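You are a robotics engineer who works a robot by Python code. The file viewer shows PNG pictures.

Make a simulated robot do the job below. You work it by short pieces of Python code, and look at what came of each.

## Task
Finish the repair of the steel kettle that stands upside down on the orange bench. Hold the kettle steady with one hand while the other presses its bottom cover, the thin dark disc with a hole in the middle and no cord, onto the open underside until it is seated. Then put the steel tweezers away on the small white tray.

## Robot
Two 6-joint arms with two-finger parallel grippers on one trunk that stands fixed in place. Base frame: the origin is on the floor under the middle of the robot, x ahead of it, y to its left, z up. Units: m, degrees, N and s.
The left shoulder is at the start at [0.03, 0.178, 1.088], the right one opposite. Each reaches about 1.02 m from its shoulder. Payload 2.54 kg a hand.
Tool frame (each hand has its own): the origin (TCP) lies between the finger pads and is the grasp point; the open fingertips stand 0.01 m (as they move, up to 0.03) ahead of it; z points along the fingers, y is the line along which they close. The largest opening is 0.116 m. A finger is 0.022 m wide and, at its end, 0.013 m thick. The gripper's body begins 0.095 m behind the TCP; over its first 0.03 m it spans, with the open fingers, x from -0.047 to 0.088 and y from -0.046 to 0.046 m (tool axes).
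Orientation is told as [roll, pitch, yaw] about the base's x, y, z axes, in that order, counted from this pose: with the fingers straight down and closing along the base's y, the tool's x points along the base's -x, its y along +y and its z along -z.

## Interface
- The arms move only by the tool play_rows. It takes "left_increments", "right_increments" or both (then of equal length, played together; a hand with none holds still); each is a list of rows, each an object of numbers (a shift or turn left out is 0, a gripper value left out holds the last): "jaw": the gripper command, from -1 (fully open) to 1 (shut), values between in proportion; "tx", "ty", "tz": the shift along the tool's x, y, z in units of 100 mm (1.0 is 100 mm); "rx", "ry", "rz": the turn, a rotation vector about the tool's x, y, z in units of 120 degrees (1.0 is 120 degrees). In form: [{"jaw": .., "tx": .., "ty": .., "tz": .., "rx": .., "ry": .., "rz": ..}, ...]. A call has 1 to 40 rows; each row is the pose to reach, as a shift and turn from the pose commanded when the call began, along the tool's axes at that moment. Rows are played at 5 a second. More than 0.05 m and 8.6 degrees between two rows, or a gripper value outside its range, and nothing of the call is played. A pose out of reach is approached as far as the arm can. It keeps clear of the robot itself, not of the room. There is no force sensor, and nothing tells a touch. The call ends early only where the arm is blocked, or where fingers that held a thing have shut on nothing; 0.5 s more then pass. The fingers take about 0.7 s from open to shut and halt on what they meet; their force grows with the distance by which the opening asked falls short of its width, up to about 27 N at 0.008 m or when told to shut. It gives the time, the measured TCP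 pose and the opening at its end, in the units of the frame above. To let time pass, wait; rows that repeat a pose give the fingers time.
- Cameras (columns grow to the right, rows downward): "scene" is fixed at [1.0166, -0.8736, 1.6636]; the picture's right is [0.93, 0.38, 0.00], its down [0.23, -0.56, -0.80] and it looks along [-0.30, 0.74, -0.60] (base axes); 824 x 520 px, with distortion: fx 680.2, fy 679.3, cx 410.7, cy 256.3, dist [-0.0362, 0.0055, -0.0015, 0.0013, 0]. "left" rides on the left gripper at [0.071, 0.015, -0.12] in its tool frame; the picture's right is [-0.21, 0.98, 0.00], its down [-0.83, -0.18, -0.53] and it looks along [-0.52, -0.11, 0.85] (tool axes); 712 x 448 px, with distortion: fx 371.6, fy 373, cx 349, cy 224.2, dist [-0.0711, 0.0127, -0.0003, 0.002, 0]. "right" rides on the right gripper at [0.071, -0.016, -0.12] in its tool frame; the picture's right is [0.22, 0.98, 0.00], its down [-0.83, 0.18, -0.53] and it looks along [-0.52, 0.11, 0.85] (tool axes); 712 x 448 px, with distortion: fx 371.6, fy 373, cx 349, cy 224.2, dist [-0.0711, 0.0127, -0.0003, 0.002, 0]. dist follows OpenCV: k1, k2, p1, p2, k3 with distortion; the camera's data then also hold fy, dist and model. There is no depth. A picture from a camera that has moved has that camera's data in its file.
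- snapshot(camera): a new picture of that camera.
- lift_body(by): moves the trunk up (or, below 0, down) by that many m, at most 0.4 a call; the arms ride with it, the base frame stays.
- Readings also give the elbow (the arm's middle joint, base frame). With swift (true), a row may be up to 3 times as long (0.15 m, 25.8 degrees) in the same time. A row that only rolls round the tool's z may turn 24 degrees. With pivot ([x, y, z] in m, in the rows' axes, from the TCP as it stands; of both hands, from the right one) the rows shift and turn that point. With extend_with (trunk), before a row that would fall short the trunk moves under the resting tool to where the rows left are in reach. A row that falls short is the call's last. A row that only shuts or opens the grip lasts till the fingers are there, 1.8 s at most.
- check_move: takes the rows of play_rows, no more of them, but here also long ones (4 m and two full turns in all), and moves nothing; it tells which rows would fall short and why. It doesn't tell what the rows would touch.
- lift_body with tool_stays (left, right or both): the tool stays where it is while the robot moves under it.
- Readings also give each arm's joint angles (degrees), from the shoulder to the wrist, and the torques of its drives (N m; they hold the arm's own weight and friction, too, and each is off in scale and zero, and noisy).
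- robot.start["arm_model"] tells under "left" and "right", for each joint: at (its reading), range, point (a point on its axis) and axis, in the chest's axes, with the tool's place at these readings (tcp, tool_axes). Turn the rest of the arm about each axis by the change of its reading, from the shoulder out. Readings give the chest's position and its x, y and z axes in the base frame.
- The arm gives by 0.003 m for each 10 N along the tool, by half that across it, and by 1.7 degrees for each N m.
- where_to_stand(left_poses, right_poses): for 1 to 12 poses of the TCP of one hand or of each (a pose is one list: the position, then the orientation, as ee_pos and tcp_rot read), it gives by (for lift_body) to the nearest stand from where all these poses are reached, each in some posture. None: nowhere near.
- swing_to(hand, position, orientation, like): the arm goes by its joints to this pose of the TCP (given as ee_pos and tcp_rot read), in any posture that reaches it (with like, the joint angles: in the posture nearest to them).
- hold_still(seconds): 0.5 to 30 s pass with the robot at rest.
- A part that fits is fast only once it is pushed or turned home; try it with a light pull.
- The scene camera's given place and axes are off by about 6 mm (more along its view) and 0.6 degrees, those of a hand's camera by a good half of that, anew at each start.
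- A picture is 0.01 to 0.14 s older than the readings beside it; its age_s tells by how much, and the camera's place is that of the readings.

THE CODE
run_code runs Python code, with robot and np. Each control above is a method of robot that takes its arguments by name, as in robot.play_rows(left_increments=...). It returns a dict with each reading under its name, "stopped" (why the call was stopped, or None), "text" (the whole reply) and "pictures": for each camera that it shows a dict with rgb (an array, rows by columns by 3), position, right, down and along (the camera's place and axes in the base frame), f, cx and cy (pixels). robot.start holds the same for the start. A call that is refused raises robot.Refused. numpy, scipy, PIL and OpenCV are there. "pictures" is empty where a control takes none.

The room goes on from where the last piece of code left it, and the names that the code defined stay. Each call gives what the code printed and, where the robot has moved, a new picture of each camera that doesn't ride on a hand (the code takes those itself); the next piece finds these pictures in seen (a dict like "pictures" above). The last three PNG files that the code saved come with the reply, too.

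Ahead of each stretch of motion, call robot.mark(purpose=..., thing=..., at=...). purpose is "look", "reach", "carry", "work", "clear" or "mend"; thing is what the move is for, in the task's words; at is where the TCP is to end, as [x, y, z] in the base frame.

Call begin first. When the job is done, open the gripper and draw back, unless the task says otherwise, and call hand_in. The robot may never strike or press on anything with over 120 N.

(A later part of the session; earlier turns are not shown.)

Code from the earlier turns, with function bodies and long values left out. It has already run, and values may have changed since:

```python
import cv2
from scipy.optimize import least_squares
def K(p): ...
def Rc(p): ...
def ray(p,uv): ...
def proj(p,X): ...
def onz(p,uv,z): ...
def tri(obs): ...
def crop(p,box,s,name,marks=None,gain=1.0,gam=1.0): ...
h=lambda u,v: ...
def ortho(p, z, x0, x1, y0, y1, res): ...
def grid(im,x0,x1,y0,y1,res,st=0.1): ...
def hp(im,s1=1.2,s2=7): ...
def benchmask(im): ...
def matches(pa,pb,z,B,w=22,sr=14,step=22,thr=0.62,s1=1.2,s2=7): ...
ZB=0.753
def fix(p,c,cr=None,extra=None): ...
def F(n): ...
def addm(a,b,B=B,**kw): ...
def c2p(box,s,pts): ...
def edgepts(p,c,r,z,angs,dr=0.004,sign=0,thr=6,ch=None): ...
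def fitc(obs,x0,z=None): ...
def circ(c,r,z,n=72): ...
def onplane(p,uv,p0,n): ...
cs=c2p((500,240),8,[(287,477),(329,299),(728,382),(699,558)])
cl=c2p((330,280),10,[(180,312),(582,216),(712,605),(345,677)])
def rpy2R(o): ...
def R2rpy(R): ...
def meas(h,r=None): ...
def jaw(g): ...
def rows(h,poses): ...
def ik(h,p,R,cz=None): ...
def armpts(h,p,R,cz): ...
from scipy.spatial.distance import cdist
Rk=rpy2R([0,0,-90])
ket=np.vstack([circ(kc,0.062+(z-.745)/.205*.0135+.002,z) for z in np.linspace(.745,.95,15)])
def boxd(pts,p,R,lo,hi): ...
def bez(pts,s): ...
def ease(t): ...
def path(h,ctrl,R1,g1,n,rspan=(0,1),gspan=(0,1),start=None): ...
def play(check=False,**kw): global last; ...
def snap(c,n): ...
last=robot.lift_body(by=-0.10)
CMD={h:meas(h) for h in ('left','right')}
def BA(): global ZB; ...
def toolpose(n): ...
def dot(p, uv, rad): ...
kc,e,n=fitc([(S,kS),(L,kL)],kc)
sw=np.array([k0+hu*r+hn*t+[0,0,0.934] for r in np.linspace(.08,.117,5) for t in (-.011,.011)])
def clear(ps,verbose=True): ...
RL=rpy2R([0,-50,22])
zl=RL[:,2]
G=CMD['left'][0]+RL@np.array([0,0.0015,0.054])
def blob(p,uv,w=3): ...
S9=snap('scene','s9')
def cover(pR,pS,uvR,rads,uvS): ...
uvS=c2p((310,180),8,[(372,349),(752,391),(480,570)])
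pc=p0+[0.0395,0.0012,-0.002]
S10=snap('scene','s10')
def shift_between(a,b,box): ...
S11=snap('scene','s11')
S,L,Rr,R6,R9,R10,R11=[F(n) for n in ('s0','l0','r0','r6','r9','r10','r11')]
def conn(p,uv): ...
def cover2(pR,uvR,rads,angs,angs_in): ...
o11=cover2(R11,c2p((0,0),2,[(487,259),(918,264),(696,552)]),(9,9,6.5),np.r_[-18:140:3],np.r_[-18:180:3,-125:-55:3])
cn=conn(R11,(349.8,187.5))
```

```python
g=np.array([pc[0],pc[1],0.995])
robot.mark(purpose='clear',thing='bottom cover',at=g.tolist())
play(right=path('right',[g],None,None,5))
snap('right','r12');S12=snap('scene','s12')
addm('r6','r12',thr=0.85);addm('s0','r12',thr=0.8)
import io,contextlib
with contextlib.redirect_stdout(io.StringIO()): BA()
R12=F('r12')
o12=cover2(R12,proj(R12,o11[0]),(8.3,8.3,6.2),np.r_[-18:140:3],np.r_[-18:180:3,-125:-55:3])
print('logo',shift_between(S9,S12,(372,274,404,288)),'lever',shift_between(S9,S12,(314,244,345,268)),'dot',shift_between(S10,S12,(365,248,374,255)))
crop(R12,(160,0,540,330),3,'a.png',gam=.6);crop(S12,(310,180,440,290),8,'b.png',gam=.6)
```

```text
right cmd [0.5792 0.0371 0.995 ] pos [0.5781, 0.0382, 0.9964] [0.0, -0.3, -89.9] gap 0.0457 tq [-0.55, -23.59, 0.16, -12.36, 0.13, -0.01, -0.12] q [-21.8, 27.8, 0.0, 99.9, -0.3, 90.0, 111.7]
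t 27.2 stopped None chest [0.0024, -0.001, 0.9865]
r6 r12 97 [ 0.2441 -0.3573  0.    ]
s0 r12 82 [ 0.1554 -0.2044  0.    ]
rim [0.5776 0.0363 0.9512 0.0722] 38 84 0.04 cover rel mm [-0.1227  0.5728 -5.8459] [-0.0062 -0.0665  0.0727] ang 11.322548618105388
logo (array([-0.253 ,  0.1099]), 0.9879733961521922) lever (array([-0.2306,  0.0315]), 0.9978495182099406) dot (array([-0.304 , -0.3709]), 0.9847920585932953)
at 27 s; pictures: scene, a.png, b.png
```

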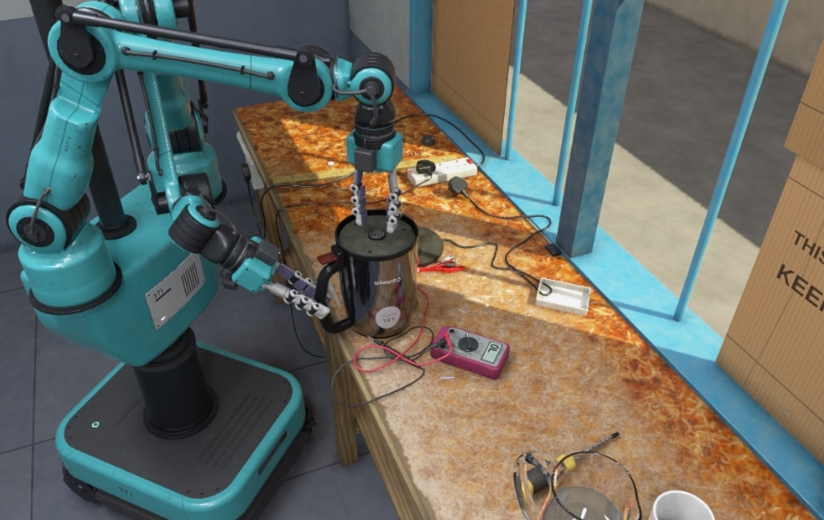

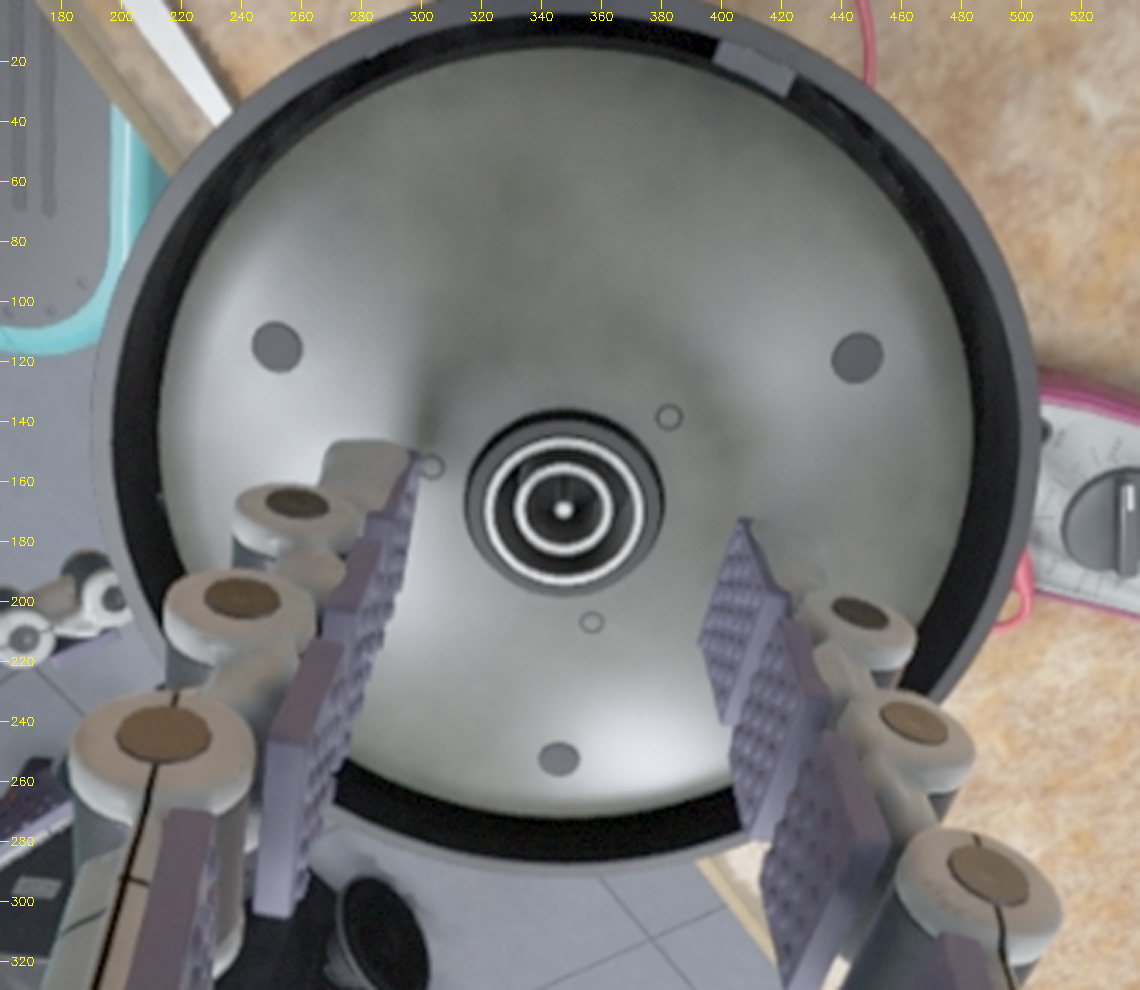

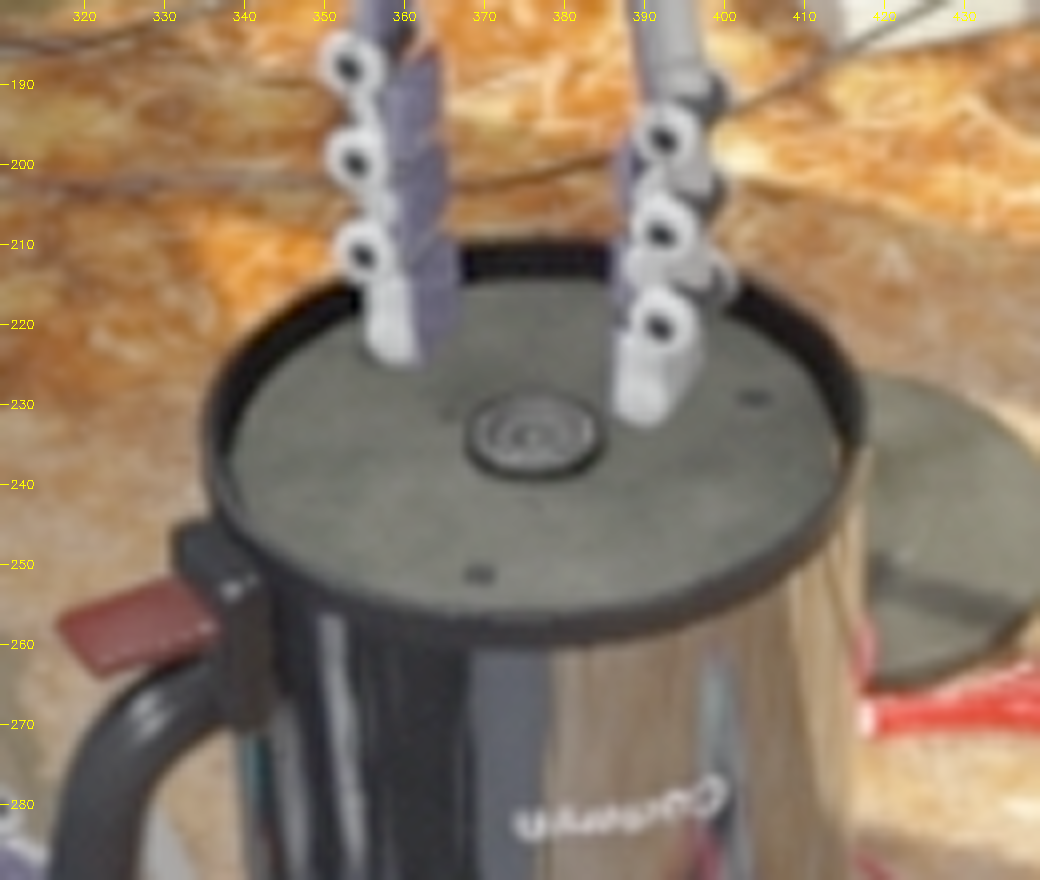

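```python
S,L,Rr,L1=F('s0'),F('l0'),F('r0'),F('l1')
tt=tri([(L,c2p((150,20),8,[(146,898)])[0]),(Rr,c2p((480,95),8,[(153,617)])[0])])[0]
te=(tri([(L,c2p((150,20),8,[(448,92)])[0]),(Rr,c2p((480,95),8,[(935,144)])[0])])[0]+tri([(L,c2p((150,20),8,[(504,122)])[0]),(Rr,c2p((480,95),8,[(955,188)])[0])])[0])/2
TR=np.array([tri([(S,a),(L,b)])[0] for a,b in zip(cs,cl)]); print(tt,te,TR,TR.mean(0),sep='\n')
tu=tt-te;tu[2]=0;tu/=np.linalg.norm(tu); tyaw=np.degrees(np.arctan2(tu[1],tu[0]));print(tyaw)
print('post foot',tri([(S,c2p((500,240),8,[(562,143)])[0]),(L,h(897,610))]))
RT=rpy2R([0,-24,tyaw]); corner=np.array([0.011,0,0.0305])
GT=np.array([*(te+tu*0.057)[:2],ZB+0.0005])-RT@corner; print(GT,ik('left',GT,RT))
preT=GT+[0,0,0.04]-0.008*tu
n=20
pl=[(CMD['left'][0],RL,0.046)]
pl+=path('left',[G-0.13*zl,[0.385,0.02,0.95],preT+[-0.015,0.012,0.07],preT],RT,0.034,n,rspan=(0.2,0.97),gspan=(0.5,0.7),start=pl[0])
pr=[(CMD['right'][0],Rk,0.046)]+path('right',[[0.58,0.035,1.09],[0.58,-0.08,1.10],[0.52,-0.25,1.06]],rpy2R([0,0,-90]),0.116,n,gspan=(0.15,0.5))
print(np.c_[[p[0] for p in pl],clear(pl),[ik('left',p,R)[0][2] for p,R,g in pl],[cdist(armpts('left',a[0],a[1],.9864),armpts('right',b[0],b[1],.9864)).min() for a,b in zip(pl,pr)]].round(3))
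print(clear([(GT,RT,0.034)]))
play(check=True,left=pl+[(GT,RT,0.034)],right=pr+[pr[-1]])
for yaw in (20,28,35):
    u=np.array([np.cos(np.radians(yaw)),np.sin(np.radians(yaw)),0]); RP=rpy2R([0,-31,yaw]); c=TR.mean(0)+u*0.008; c[2]=ZB+0.012; p=c-RP@corner
    print(yaw,p,ik('left',p,RP),robot.check_move(left_increments=rows('left',[pl[8],pl[-1],(np.array([.5,.24,.95]),RT,None),(p+[-.02,0,.06],RP,None),(p,RP,None)]),right_increments=rows('right',[pr[8]]+[pr[-1]]*4))['text'])
```

```text
[0.499  0.025  0.7574]
[0.4026 0.1203 0.7493]
[[0.8525 0.1874 0.7641]
 [0.8449 0.2584 0.7651]
 [0.9472 0.2667 0.7639]
 [0.9533 0.1974 0.7631]]
[0.8995 0.2275 0.764 ]
-44.68665828874881
post foot (array([0.8853, 0.3592, 0.7564]), [array([-0.3,  0.3]), array([0.4, 0.4])])
[0.4415 0.0819 0.7801] (array([ -4.4,  22.9, 161.6, -16. ,  71.9, -42.8]), array([0.168, 0.168, 1.314]), array([0.371, 0.152, 1.004]))
[[  0.498  -0.065   0.847   0.016   0.011   0.049 152.4     0.149]
 [  0.496  -0.065   0.848   0.018   0.011   0.051 152.2     0.149]
 [  0.492  -0.067   0.853   0.022   0.011   0.055 151.6     0.149]
 [  0.485  -0.069   0.859   0.028   0.01    0.055 150.8     0.15 ]
 [  0.475  -0.071   0.868   0.036   0.01    0.055 149.6     0.15 ]
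 [  0.463  -0.071   0.878   0.046   0.014   0.055 148.2     0.154]
 [  0.45   -0.067   0.89    0.054   0.023   0.054 146.4     0.161]
 [  0.436  -0.059   0.902   0.06    0.034   0.053 144.4     0.174]
 [  0.424  -0.044   0.912   0.063   0.045   0.056 142.      0.182]
 [  0.415  -0.025   0.917   0.065   0.056   0.061 139.5     0.201]
 [  0.41   -0.003   0.917   0.065   0.066   0.07  137.2     0.229]
 [  0.409   0.02    0.913   0.064   0.078   0.082 135.8     0.264]
 [  0.411   0.04    0.904   0.064   0.09    0.096 135.8     0.298]
 [  0.414   0.058   0.893   0.064   0.102   0.111 137.5     0.322]
 [  0.419   0.071   0.879   0.063   0.113   0.125 140.4     0.337]
 [  0.423   0.081   0.865   0.061   0.12    0.137 143.6     0.347]
 [  0.428   0.086   0.85    0.059   0.124   0.141 146.5     0.353]
 [  0.431   0.088   0.838   0.057   0.125   0.137 148.8     0.356]
 [  0.434   0.088   0.828   0.054   0.123   0.134 150.4     0.356]
 [  0.435   0.088   0.822   0.052   0.12    0.133 151.5     0.356]
 [  0.436   0.088   0.82    0.052   0.119   0.132 152.      0.356]]
[[0.0467 0.106  0.1328]]
every row is in reach
20 [0.9011 0.2281 0.791 ] (array([  0.5,  72.9, 106.2,  11.3,  61. ,  22.4]), array([0.369, 0.181, 1.092]), array([0.783, 0.185, 1.001])) every row is in reach
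28 [0.901  0.2283 0.791 ] (array([ -0.7,  75.1, 103.8,  16.1,  63.1,  32.6]), array([0.373, 0.174, 1.079]), array([0.79 , 0.169, 1.001])) every row is in reach
35 [0.9009 0.2285 0.791 ] (array([ -1.7,  78.1, 100.6,  19.7,  65.6,  41. ]), array([0.377, 0.168, 1.061]), array([0.798, 0.156, 1.001])) every row is in reach
at 27 s; pictures: scene
```

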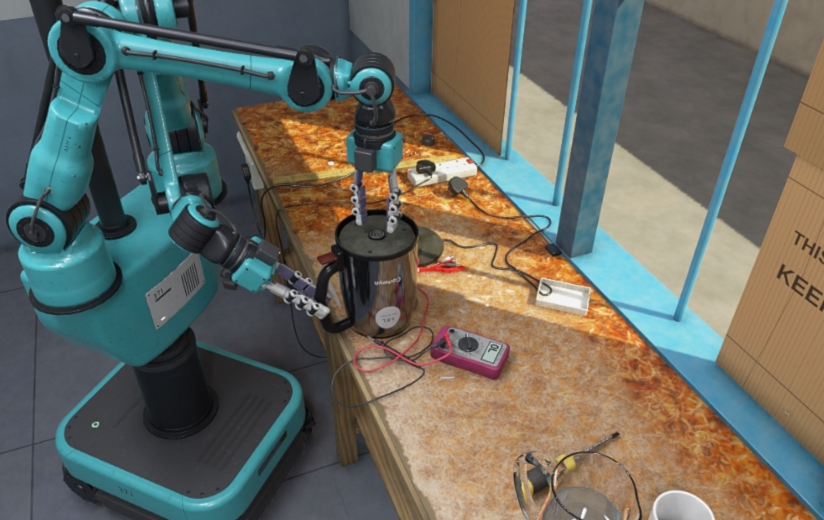

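```python
robot.mark(purpose='clear',thing='steel kettle',at=G.tolist())
play(left=[(CMD['left'][0],RL,0.048)])
n=18
pl=path('left',[G-0.14*zl,[0.385,0.02,0.94],preT+[-0.015,0.012,0.07],preT],RT,0.034,n,rspan=(0.2,0.97),gspan=(0.5,0.65))
pr=path('right',[[0.58,0.035,1.08],[0.57,-0.08,1.09],[0.49,-0.25,1.07]],Rk,0.116,n,gspan=(0.15,0.45))
txt=robot.check_move(left_increments=rows('left',pl),right_increments=rows('right',pr))['text'];print(txt,clear(pl).min(0))
if 'every row' in txt:
    robot.mark(purpose='reach',thing='steel tweezers',at=preT.tolist())
    play(left=pl,right=pr)
    L13=snap('left','l13');S13=snap('scene','s13');R13=snap('right','r13')
    crop(L13,(0,0,712,448),2,'a.png');crop(S13,(280,190,440,340),6,'b.png',gam=.7)
```

```text
left cmd [ 0.4979 -0.0647  0.8471] pos [0.4966, -0.0641, 0.8483] [-0.1, -50.1, 21.9] gap 0.048 tq [-0.04, -19.55, -0.06, -9.85, -1.21, -0.36, -0.05] q [-47.2, 29.3, 0.0, 152.1, -48.3, 74.1, 76.4]
t 28.0 stopped None chest [0.0025, -0.0009, 0.9865]
every row is in reach [0.0184 0.011  0.0516]
left cmd [0.4358 0.0875 0.8201] pos [0.4343, 0.0862, 0.8212] [0.1, -24.0, -44.6] gap 0.0336 tq [0.47, -12.76, -0.34, -9.22, 0.56, -0.46, -0.19] q [-3.6, 12.2, 0.0, 151.2, 16.2, 72.0, -43.7]
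right cmd [ 0.49 -0.25  1.07] pos [0.488, -0.2492, 1.0705] [0.0, 0.1, -89.8] gap 0.1155 tq [-0.76, -15.09, 0.16, -12.28, 0.1, 0.04, -0.1] q [8.9, 5.6, 0.0, 93.8, 0.2, 89.8, 80.9]
t 32.4 stopped None chest [0.0021, -0.0008, 0.9865]
at 32 s; pictures: scene, a.png, b.png
```

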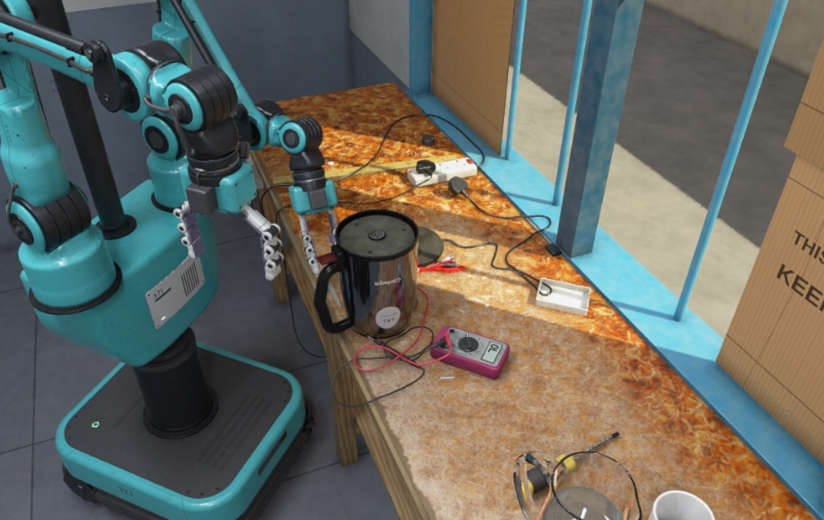

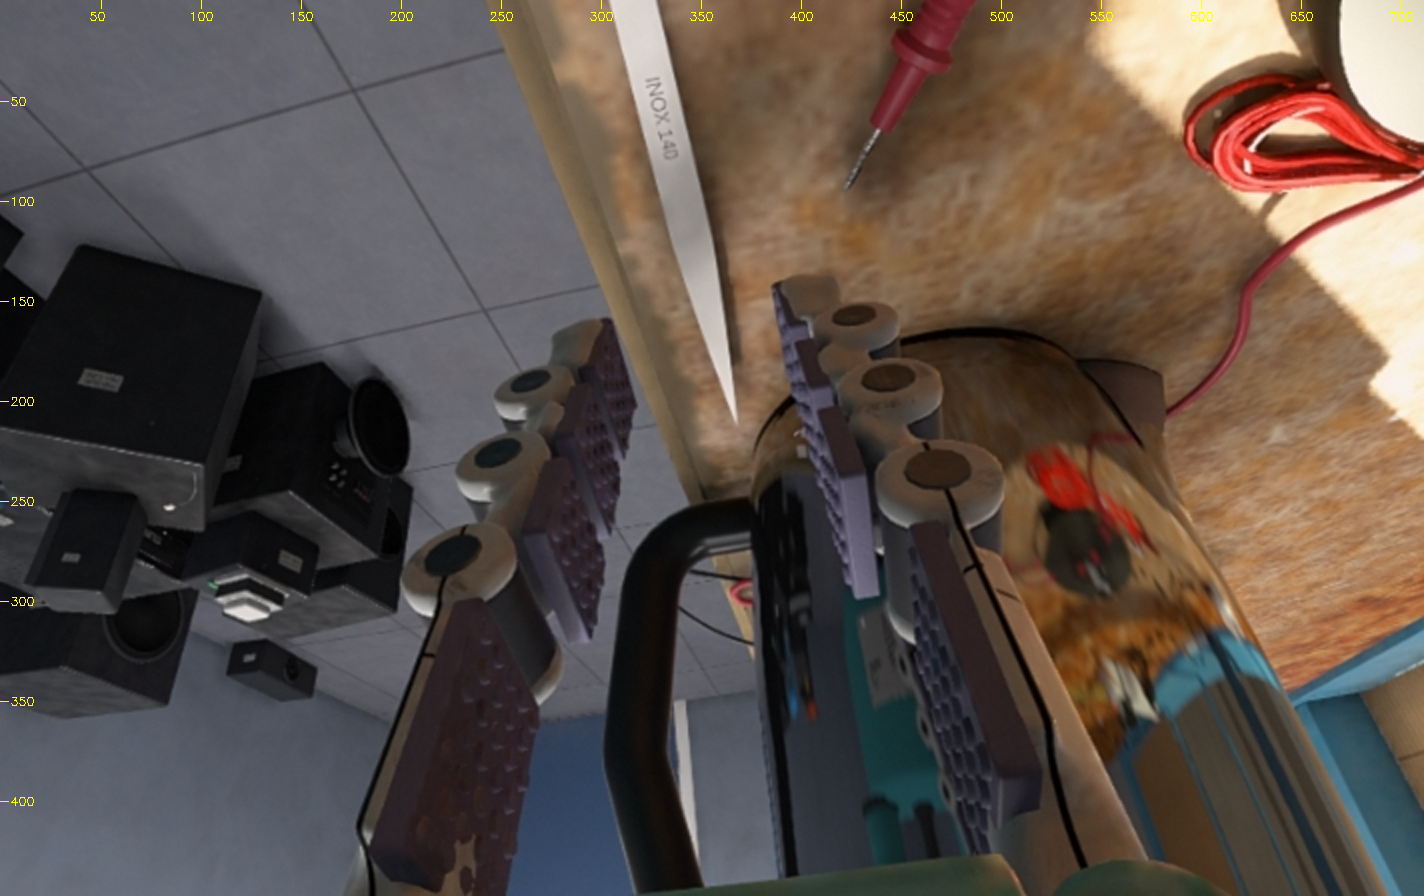

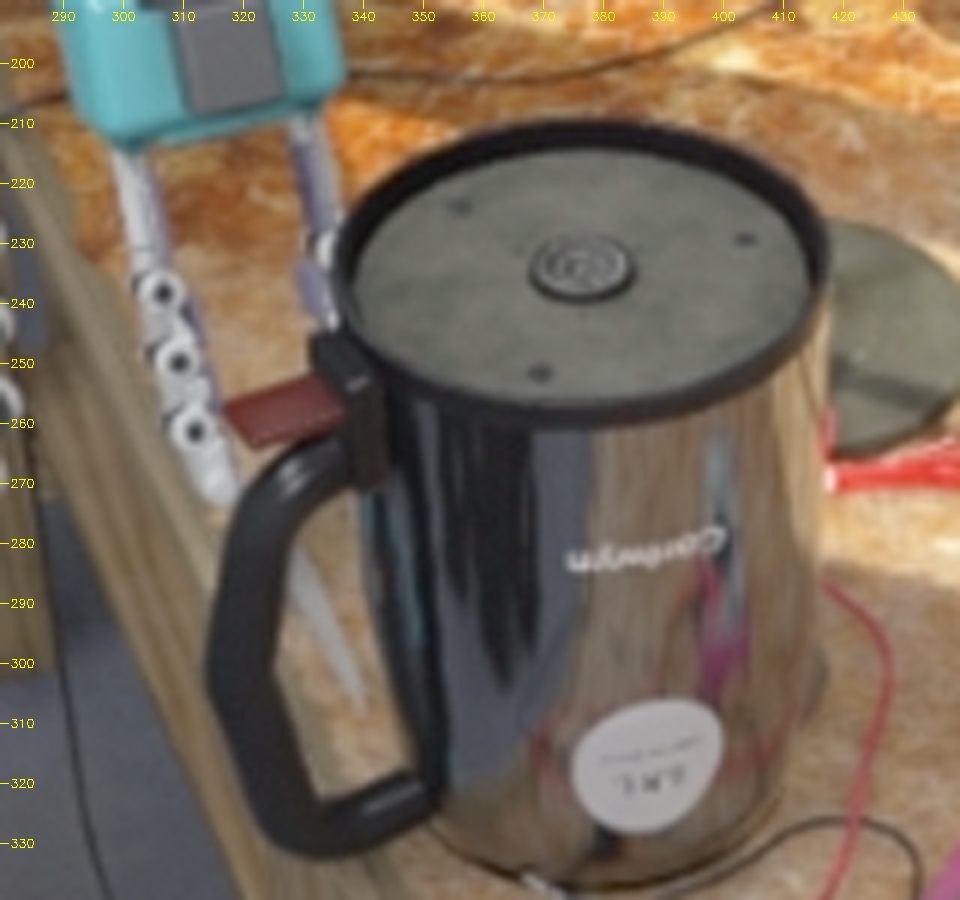

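```python
def benchmask(im):
    a=im.astype(float); return ((a[...,0]>60)&(a[...,0]>a[...,2]*1.08)&(a[...,1]>a[...,2]*0.97)&(a[...,1]>40)).astype(np.uint8)
B3=(0.33,0.65,0.0,0.30,0.0007)
for n_ in ('l0','l1','r0'): addm(n_,'l13',B=B3,w=16,sr=9,step=10,thr=0.75,s1=1.8,s2=9)
BA()
L13=F('l13');S13=F('s13');t13,Rt13=toolpose('l13');print(t13,R2rpy(Rt13))
for uv,z in (((609,0),.004),((657,0),.004),((670,245),.007),((714,236),.007),((738,426),.010)):
    X=onz(L13,c2p((0,0),2,[uv])[0],ZB+z);print(X,'lat',(X-t13)@Rt13[:,1],'along',(X-t13)@tu)
for a in ((611,318),(637,402),(772,284)):
    X=onplane(L13,c2p((0,0),2,[a])[0],t13+Rt13[:,2]*0.03,Rt13[:,2]); print((X-t13)@Rt13,X[2]-ZB)
print(tri([(L13,c2p((0,0),2,[(637,402)])[0]),(S13,c2p((280,190),6,[(246,502)])[0])]))
crop(F('r13'),(0,0,712,448),2,'a.png')
```

```text
l0 l13 139 [-0.8285 -0.6201  0.    ]
l1 l13 140 [-0.7754 -0.614   0.    ]
r0 l13 85 [-0.4395 -0.7126  0.    ]
ZB 0.7473217419763313 +- 0.0011564887284541364 cost 290.49651830352354
scene [ 2.0001 -7.0811 17.9827] [-0.6117 -0.1099 -0.44  ] sd [1.2933 1.0625 1.8866]
left [-0.5073  2.2883  5.197 ] [-0.1536  0.3663 -0.0996] sd [0.761  1.0036 0.9343]
right [-0.057  -0.6182  1.2037] [ 0.1334 -0.0913 -0.0191] sd [0.5316 0.7668 1.0294]
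l0 [-0.3888  0.6361 -0.2852] [-0.032  -0.0376 -0.0643]
r0 [-0.0394  0.4077 -0.9999] [-0.0337 -0.0902 -0.0042]
l1 [ 1.414  -0.338   0.4639] [ 0.0685  0.0752 -0.0614]
r1 [-1.2277 -0.3511  0.7612] [ 0.0027 -0.0102 -0.055 ]
r2 [-0.6623  0.66   -1.0024] [-0.0096  0.0013  0.0084]
r3 [ 0.319  -0.5132 -0.0736] [0.0083 0.0322 0.0787]
r6 [0.4635 0.0407 0.1074] [-0.0061  0.0004 -0.0543]
l6 [ 0.916  -0.2672 -0.6325] [ 0.0359 -0.0021 -0.0058]
r9 [-1.1364  0.0495  0.6166] [0.0148 0.0532 0.0349]
r10 [ 0.8987 -0.2571  0.318 ] [-0.0357 -0.0625 -0.0146]
r11 [ 0.0727 -0.6918  0.5055] [ 0.0336  0.0159 -0.0039]
r12 [-0.0286 -0.5127 -0.3192] [0.0546 0.0393 0.0055]
l13 [-0.5302  0.6831  0.4398] [-0.105   0.05    0.1081]
[('s0', 'l0', 0.13), ('s0', 'r0', 0.11), ('l0', 'r0', 0.12), ('s0', 'l1', 0.12), ('l0', 'l1', 0.07), ('s0', 'r1', 0.07), ('r1', 'l1', 0.08), ('s0', 'r2', 0.2), ('r0', 'r2', 0.22), ('r2', 'r3', 0.04), ('s0', 'r3', 0.24), ('s0', 'r6', 0.08), ('l0', 'r6', 0.08), ('r0', 'r6', 0.12), ('r0', 'l6', 0.43), ('s0', 'l6', 0.57), ('r6', 'r9', 0.08), ('s0', 'r9', 0.09), ('r6', 'r10', 0.05), ('s0', 'r10', 0.09), ('r6', 'r11', 0.05), ('s0', 'r11', 0.08), ('r6', 'r12', 0.04), ('s0', 'r12', 0.09), ('l0', 'l13', 0.16), ('l1', 'l13', 0.15), ('r0', 'l13', 0.2)]
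[0.4339 0.0868 0.8219] [  0.2045 -24.1236 -44.6715]
[0.4005 0.1166 0.7513] lat -0.002499515923403966 along -0.04465119178226127
[0.4083 0.1213 0.7513] lat 0.006385838735450362 along -0.04246558777833571
[0.4414 0.0741 0.7543] lat -0.00403229630312548 along 0.014290666031476813
[0.4494 0.0819 0.7543] lat 0.007162429763125292 along 0.014444341638619622
[0.5005 0.0233 0.7573] lat 0.001254795157310491 along 0.09197495014312988
[ 0.013  -0.0159  0.03  ] 0.04180545424692117
[-0.0075 -0.0156  0.03  ] 0.050183879689307376
[0.0131 0.0182 0.03  ] 0.04185243988179399
(array([0.4382, 0.0598, 0.7952]), [array([-0.1,  0. ]), array([ 0., -0.])])
at 32 s; pictures: a.png
```

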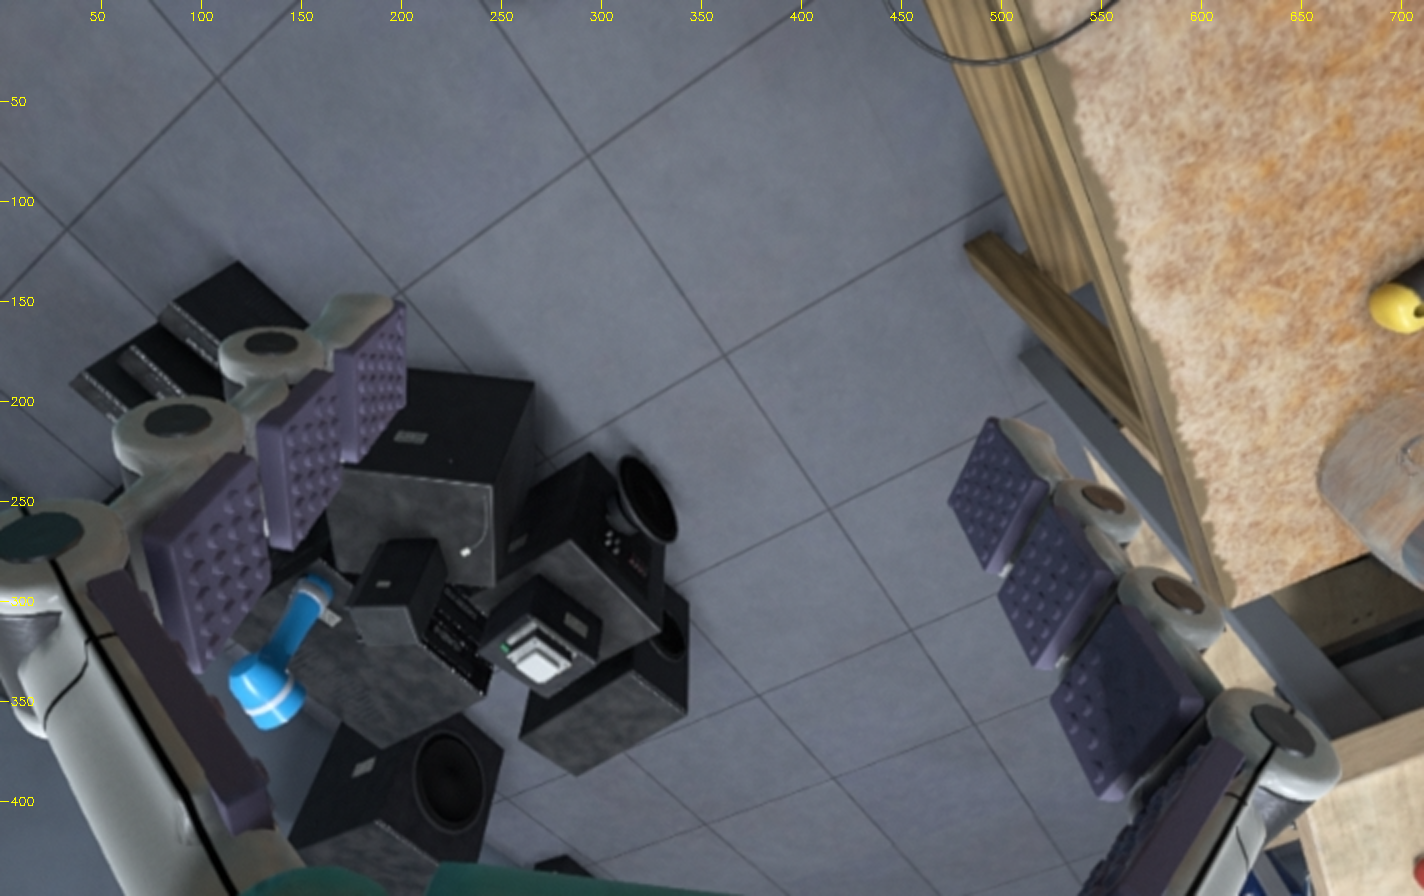

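```python
GT=CMD['left'][0]+tu*0.008+RT[:,1]*0.0005+[0,0,-0.0406]
robot.mark(purpose='reach',thing='steel tweezers',at=GT.tolist())
pl=path('left',[GT],None,0.026,5,gspan=(0,0.4))+[(GT,RT,g_) for g_ in (0.026,0.019,0.013,0.0,0.0)]
play(left=pl)
L14=snap('left','l14');S14=snap('scene','s14')
crop(L14,(0,0,712,448),2,'a.png',gam=.8);crop(S14,(280,190,440,340),6,'b.png',gam=.7)
```

```text
left cmd [0.4418 0.0823 0.7795] pos [0.4406, 0.0819, 0.7807] [0.0, -23.9, -44.5] gap 0.0104 tq [-0.31, -13.85, -0.15, -8.32, 0.39, -0.65, -0.04] q [-4.3, 22.0, 0.0, 161.0, 16.0, 71.9, -42.8]
t 35.3 stopped None chest [0.002, -0.0009, 0.9865]
at 35 s; pictures: scene, a.png, b.png
```

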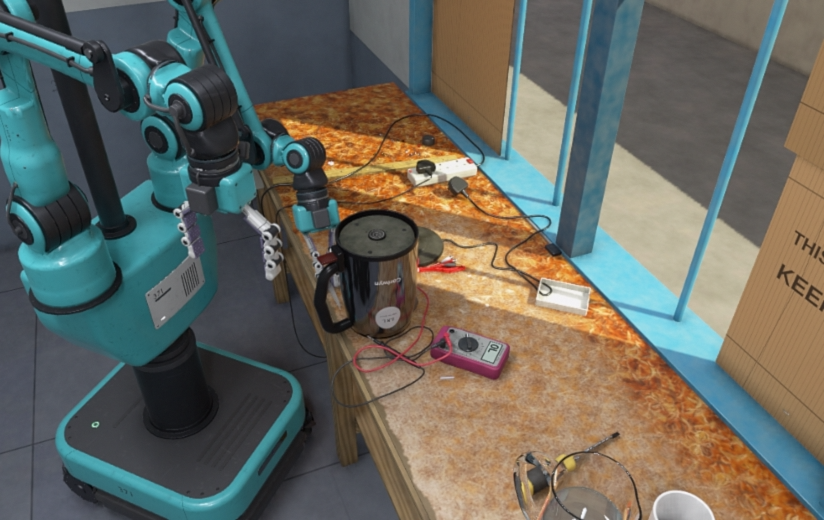

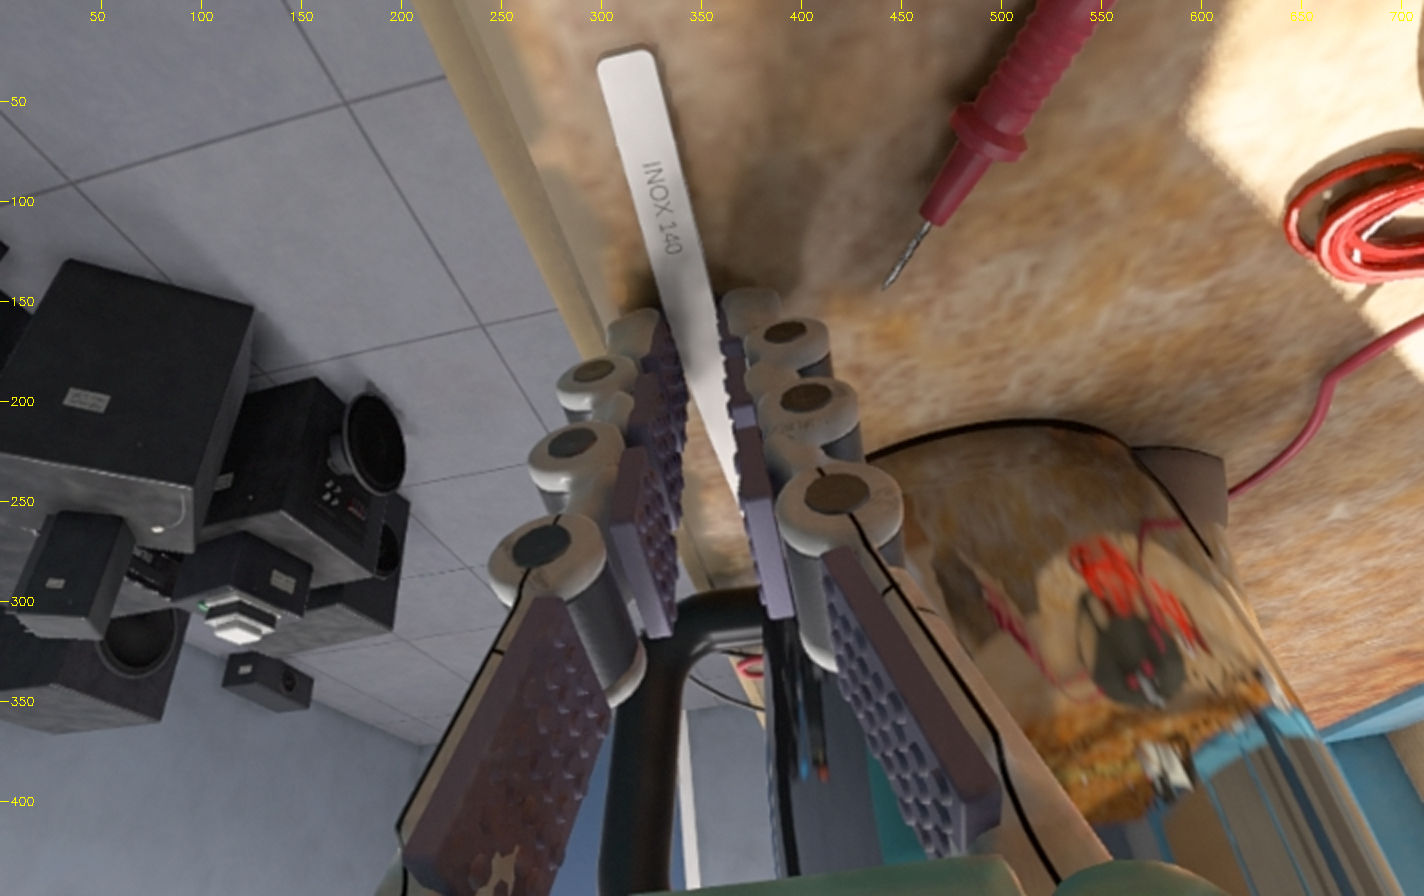

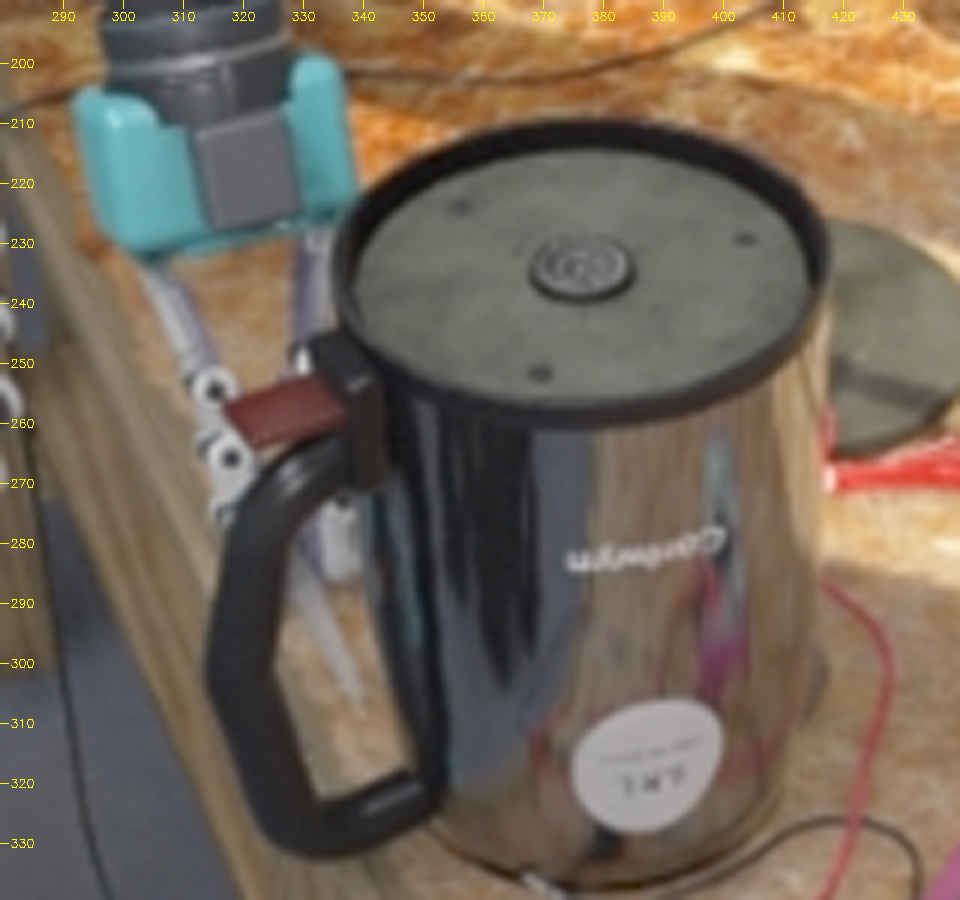

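```python
addm('l13','l14',B=B3,w=16,sr=9,step=10,thr=0.8);addm('l1','l14',B=B3,w=16,sr=9,step=10,thr=0.75,s1=1.8,s2=9)
with contextlib.redirect_stdout(io.StringIO()): BA()
L14=F('l14');t14,Rt14=toolpose('l14')
Xe=onz(L14,c2p((0,0),2,[(625,52)])[0],ZB+0.002);Xe[2]=ZB; print(Xe,t14)
twE=(Xe-t14)@Rt14; twT=(np.array([0.5005,0.0233,ZB])-t14)@Rt14; print(twE,twT,np.linalg.norm(twE-twT))
tc=TR.mean(0); ax=(TR[2]+TR[3]-TR[0]-TR[1]);ax[2]=0;ax/=np.linalg.norm(ax);ay=np.array([-ax[1],ax[0],0]);print(np.degrees(np.arctan2(ax[1],ax[0])))
RP=rpy2R([0,-32.5,27]); Eg=tc-0.042*ax-0.022*ay;Eg[2]=ZB+0.0035; PT=Eg-RP@twE; print(PT,ik('left',PT,RP))
robot.mark(purpose='carry',thing='steel tweezers',at=PT.tolist())
play(left=path('left',[GT+[0,0,0.02],GT+[0,0,0.04]-0.012*tu],None,None,4))
L15=snap('left','l15');crop(L15,(0,0,712,448),2,'a.png',gam=.8)
```

```text
l13 l14 126 [ 2.0679 -0.524   0.    ]
l1 l14 142 [ 2.0597 -0.5225  0.    ]
[0.4027 0.1205 0.7475] [0.4402 0.082  0.78  ]
[0.0622 0.0012 0.008 ] [-0.0639  0.0004  0.0638] 0.13787199432444525
5.158682623042877
[0.9031 0.2226 0.7913] (array([ -1.2,  74.1, 105.4,  16.7,  61.7,  32.4]), array([0.371, 0.171, 1.085]), array([0.786, 0.163, 0.998]))
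left cmd [0.4333 0.0907 0.8195] pos [0.432, 0.0909, 0.8203] [0.1, -23.9, -44.5] gap 0.0104 tq [0.38, -13.15, -0.44, -10.37, 0.57, -0.61, -0.09] q [-3.1, 12.0, 0.0, 151.5, 16.3, 72.3, -44.0]
t 36.6 stopped None chest [0.002, -0.0008, 0.9865]
at 37 s; pictures: scene, a.png
```

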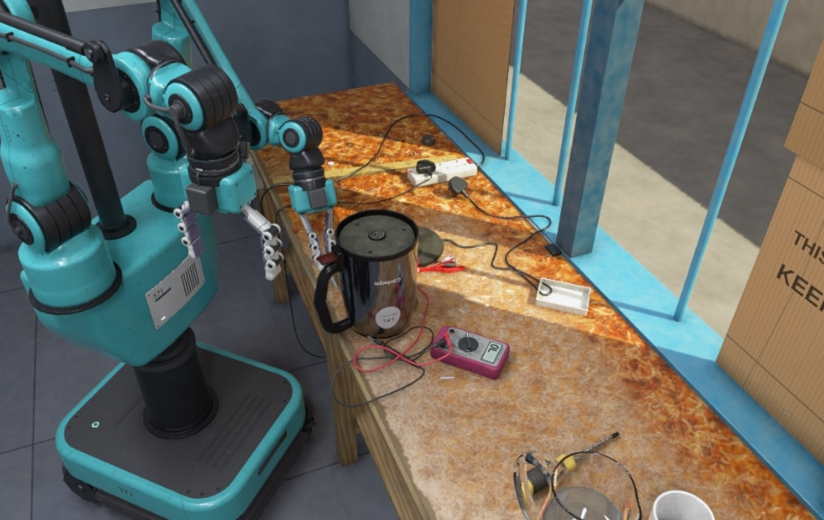

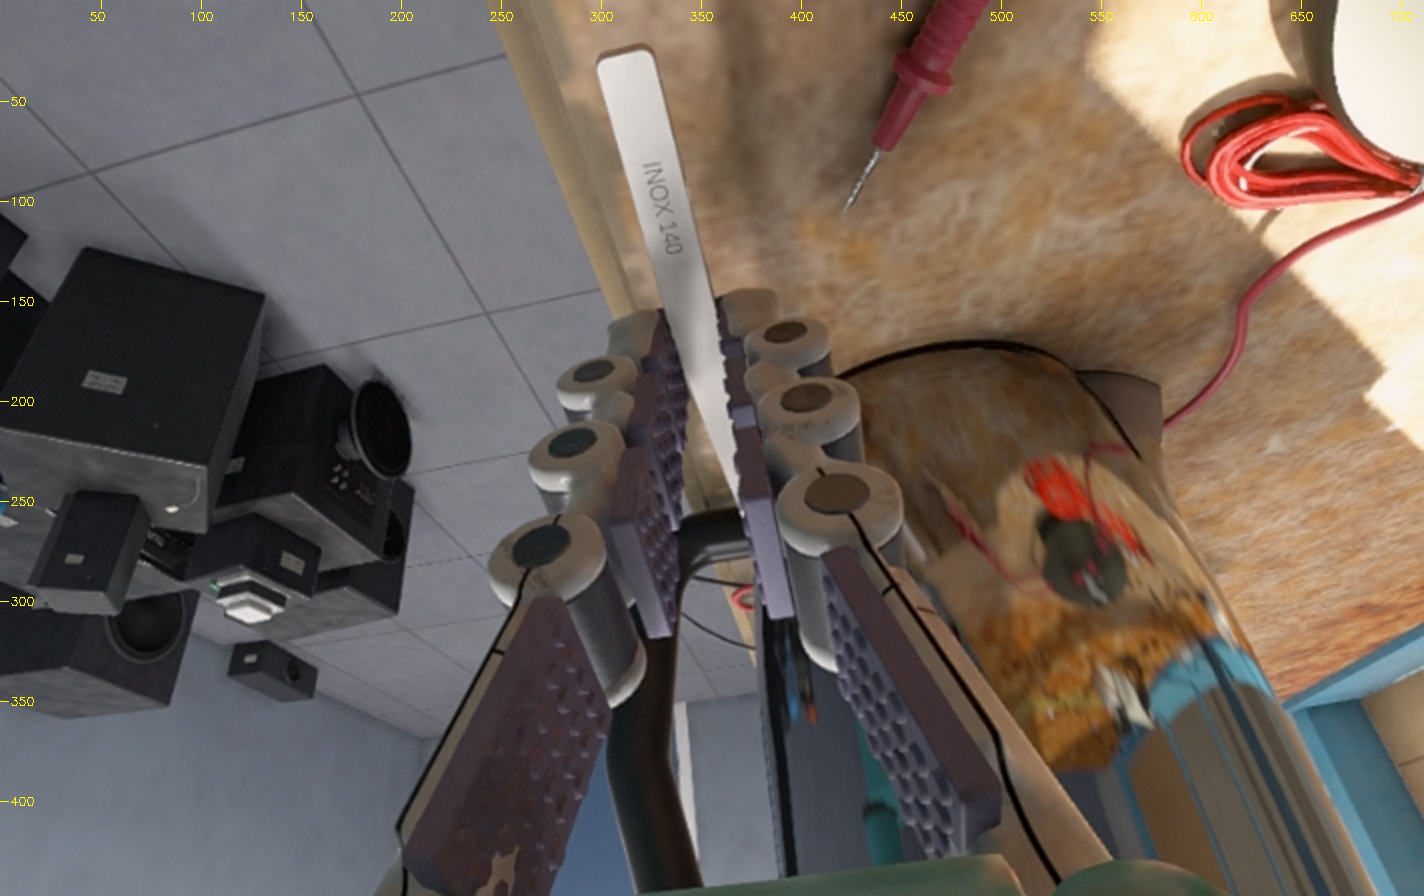

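```python
hov=PT+[0.001,0,0.032]
pl=path('left',[[0.37,0.24,0.91],[0.62,0.33,0.91],hov+[-0.03,0,0.08],hov],RP,None,22,rspan=(0.08,0.95))
tw=np.array([min(cdist(np.linspace(p+R@twE,p+R@twT,10),q).min() for q in (ket,sw)) for p,R,g in pl])
ad=np.array([cdist(armpts('left',p,R,.9865),ket).min() for p,R,g in pl])
post=np.array([np.linalg.norm((p+R@twT)[:2]-[0.865,0.375]) for p,R,g in pl])
c_=clear(pl)[:,0]
print(np.c_[[p[0] for p in pl],c_,tw,ad,post].round(3))
txt=robot.check_move(left_increments=rows('left',pl+[(PT+[.002,0,0],RP,0.)]))['text'];print(txt)
if 'every row' in txt and c_.min()>0.04 and tw.min()>0.018 and ad.min()>0.1 and post.min()>0.08:
    robot.mark(purpose='carry',thing='steel tweezers',at=hov.tolist())
    play(left=pl)
    L16=snap('left','l16');S16=snap('scene','s16')
    crop(L16,(0,0,712,448),2,'a.png');crop(S16,(500,225,620,325),9,'b.png')
```

```text
[[0.432 0.094 0.821 0.062 0.019 0.119 0.505]
 [0.429 0.103 0.826 0.069 0.023 0.125 0.501]
 [0.426 0.117 0.835 0.079 0.027 0.135 0.493]
 [0.424 0.137 0.846 0.091 0.033 0.146 0.479]
 [0.429 0.161 0.858 0.102 0.041 0.157 0.456]
 [0.443 0.186 0.87  0.107 0.051 0.164 0.425]
 [0.467 0.21  0.88  0.107 0.065 0.167 0.386]
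 [0.499 0.229 0.888 0.106 0.084 0.166 0.343]
 [0.536 0.243 0.893 0.108 0.109 0.162 0.298]
 [0.576 0.253 0.896 0.108 0.137 0.158 0.252]
 [0.618 0.258 0.897 0.11  0.156 0.155 0.209]
 [0.66  0.26  0.897 0.107 0.162 0.155 0.17 ]
 [0.701 0.259 0.894 0.098 0.165 0.159 0.138]
 [0.741 0.256 0.89  0.079 0.174 0.164 0.116]
 [0.778 0.25  0.885 0.065 0.186 0.17  0.108]
 [0.812 0.244 0.878 0.059 0.201 0.165 0.111]
 [0.841 0.238 0.869 0.061 0.217 0.153 0.123]
 [0.866 0.231 0.859 0.067 0.232 0.142 0.137]
 [0.885 0.226 0.847 0.073 0.245 0.133 0.149]
 [0.897 0.224 0.836 0.075 0.255 0.122 0.157]
 [0.903 0.223 0.827 0.075 0.259 0.114 0.161]
 [0.904 0.223 0.823 0.075 0.261 0.112 0.162]]
every row is in reach
left cmd [0.9041 0.2226 0.8233] pos [0.9017, 0.2219, 0.8257] [0.0, -32.5, 26.6] gap 0.0104 tq [0.56, -34.49, -0.56, -15.78, -0.35, -0.97, -0.19] q [-1.1, 70.2, 0.0, 102.7, -16.7, 61.5, 32.0]
t 41.3 stopped None chest [0.0038, -0.0005, 0.9851]
at 41 s; pictures: scene, a.png, b.png
```

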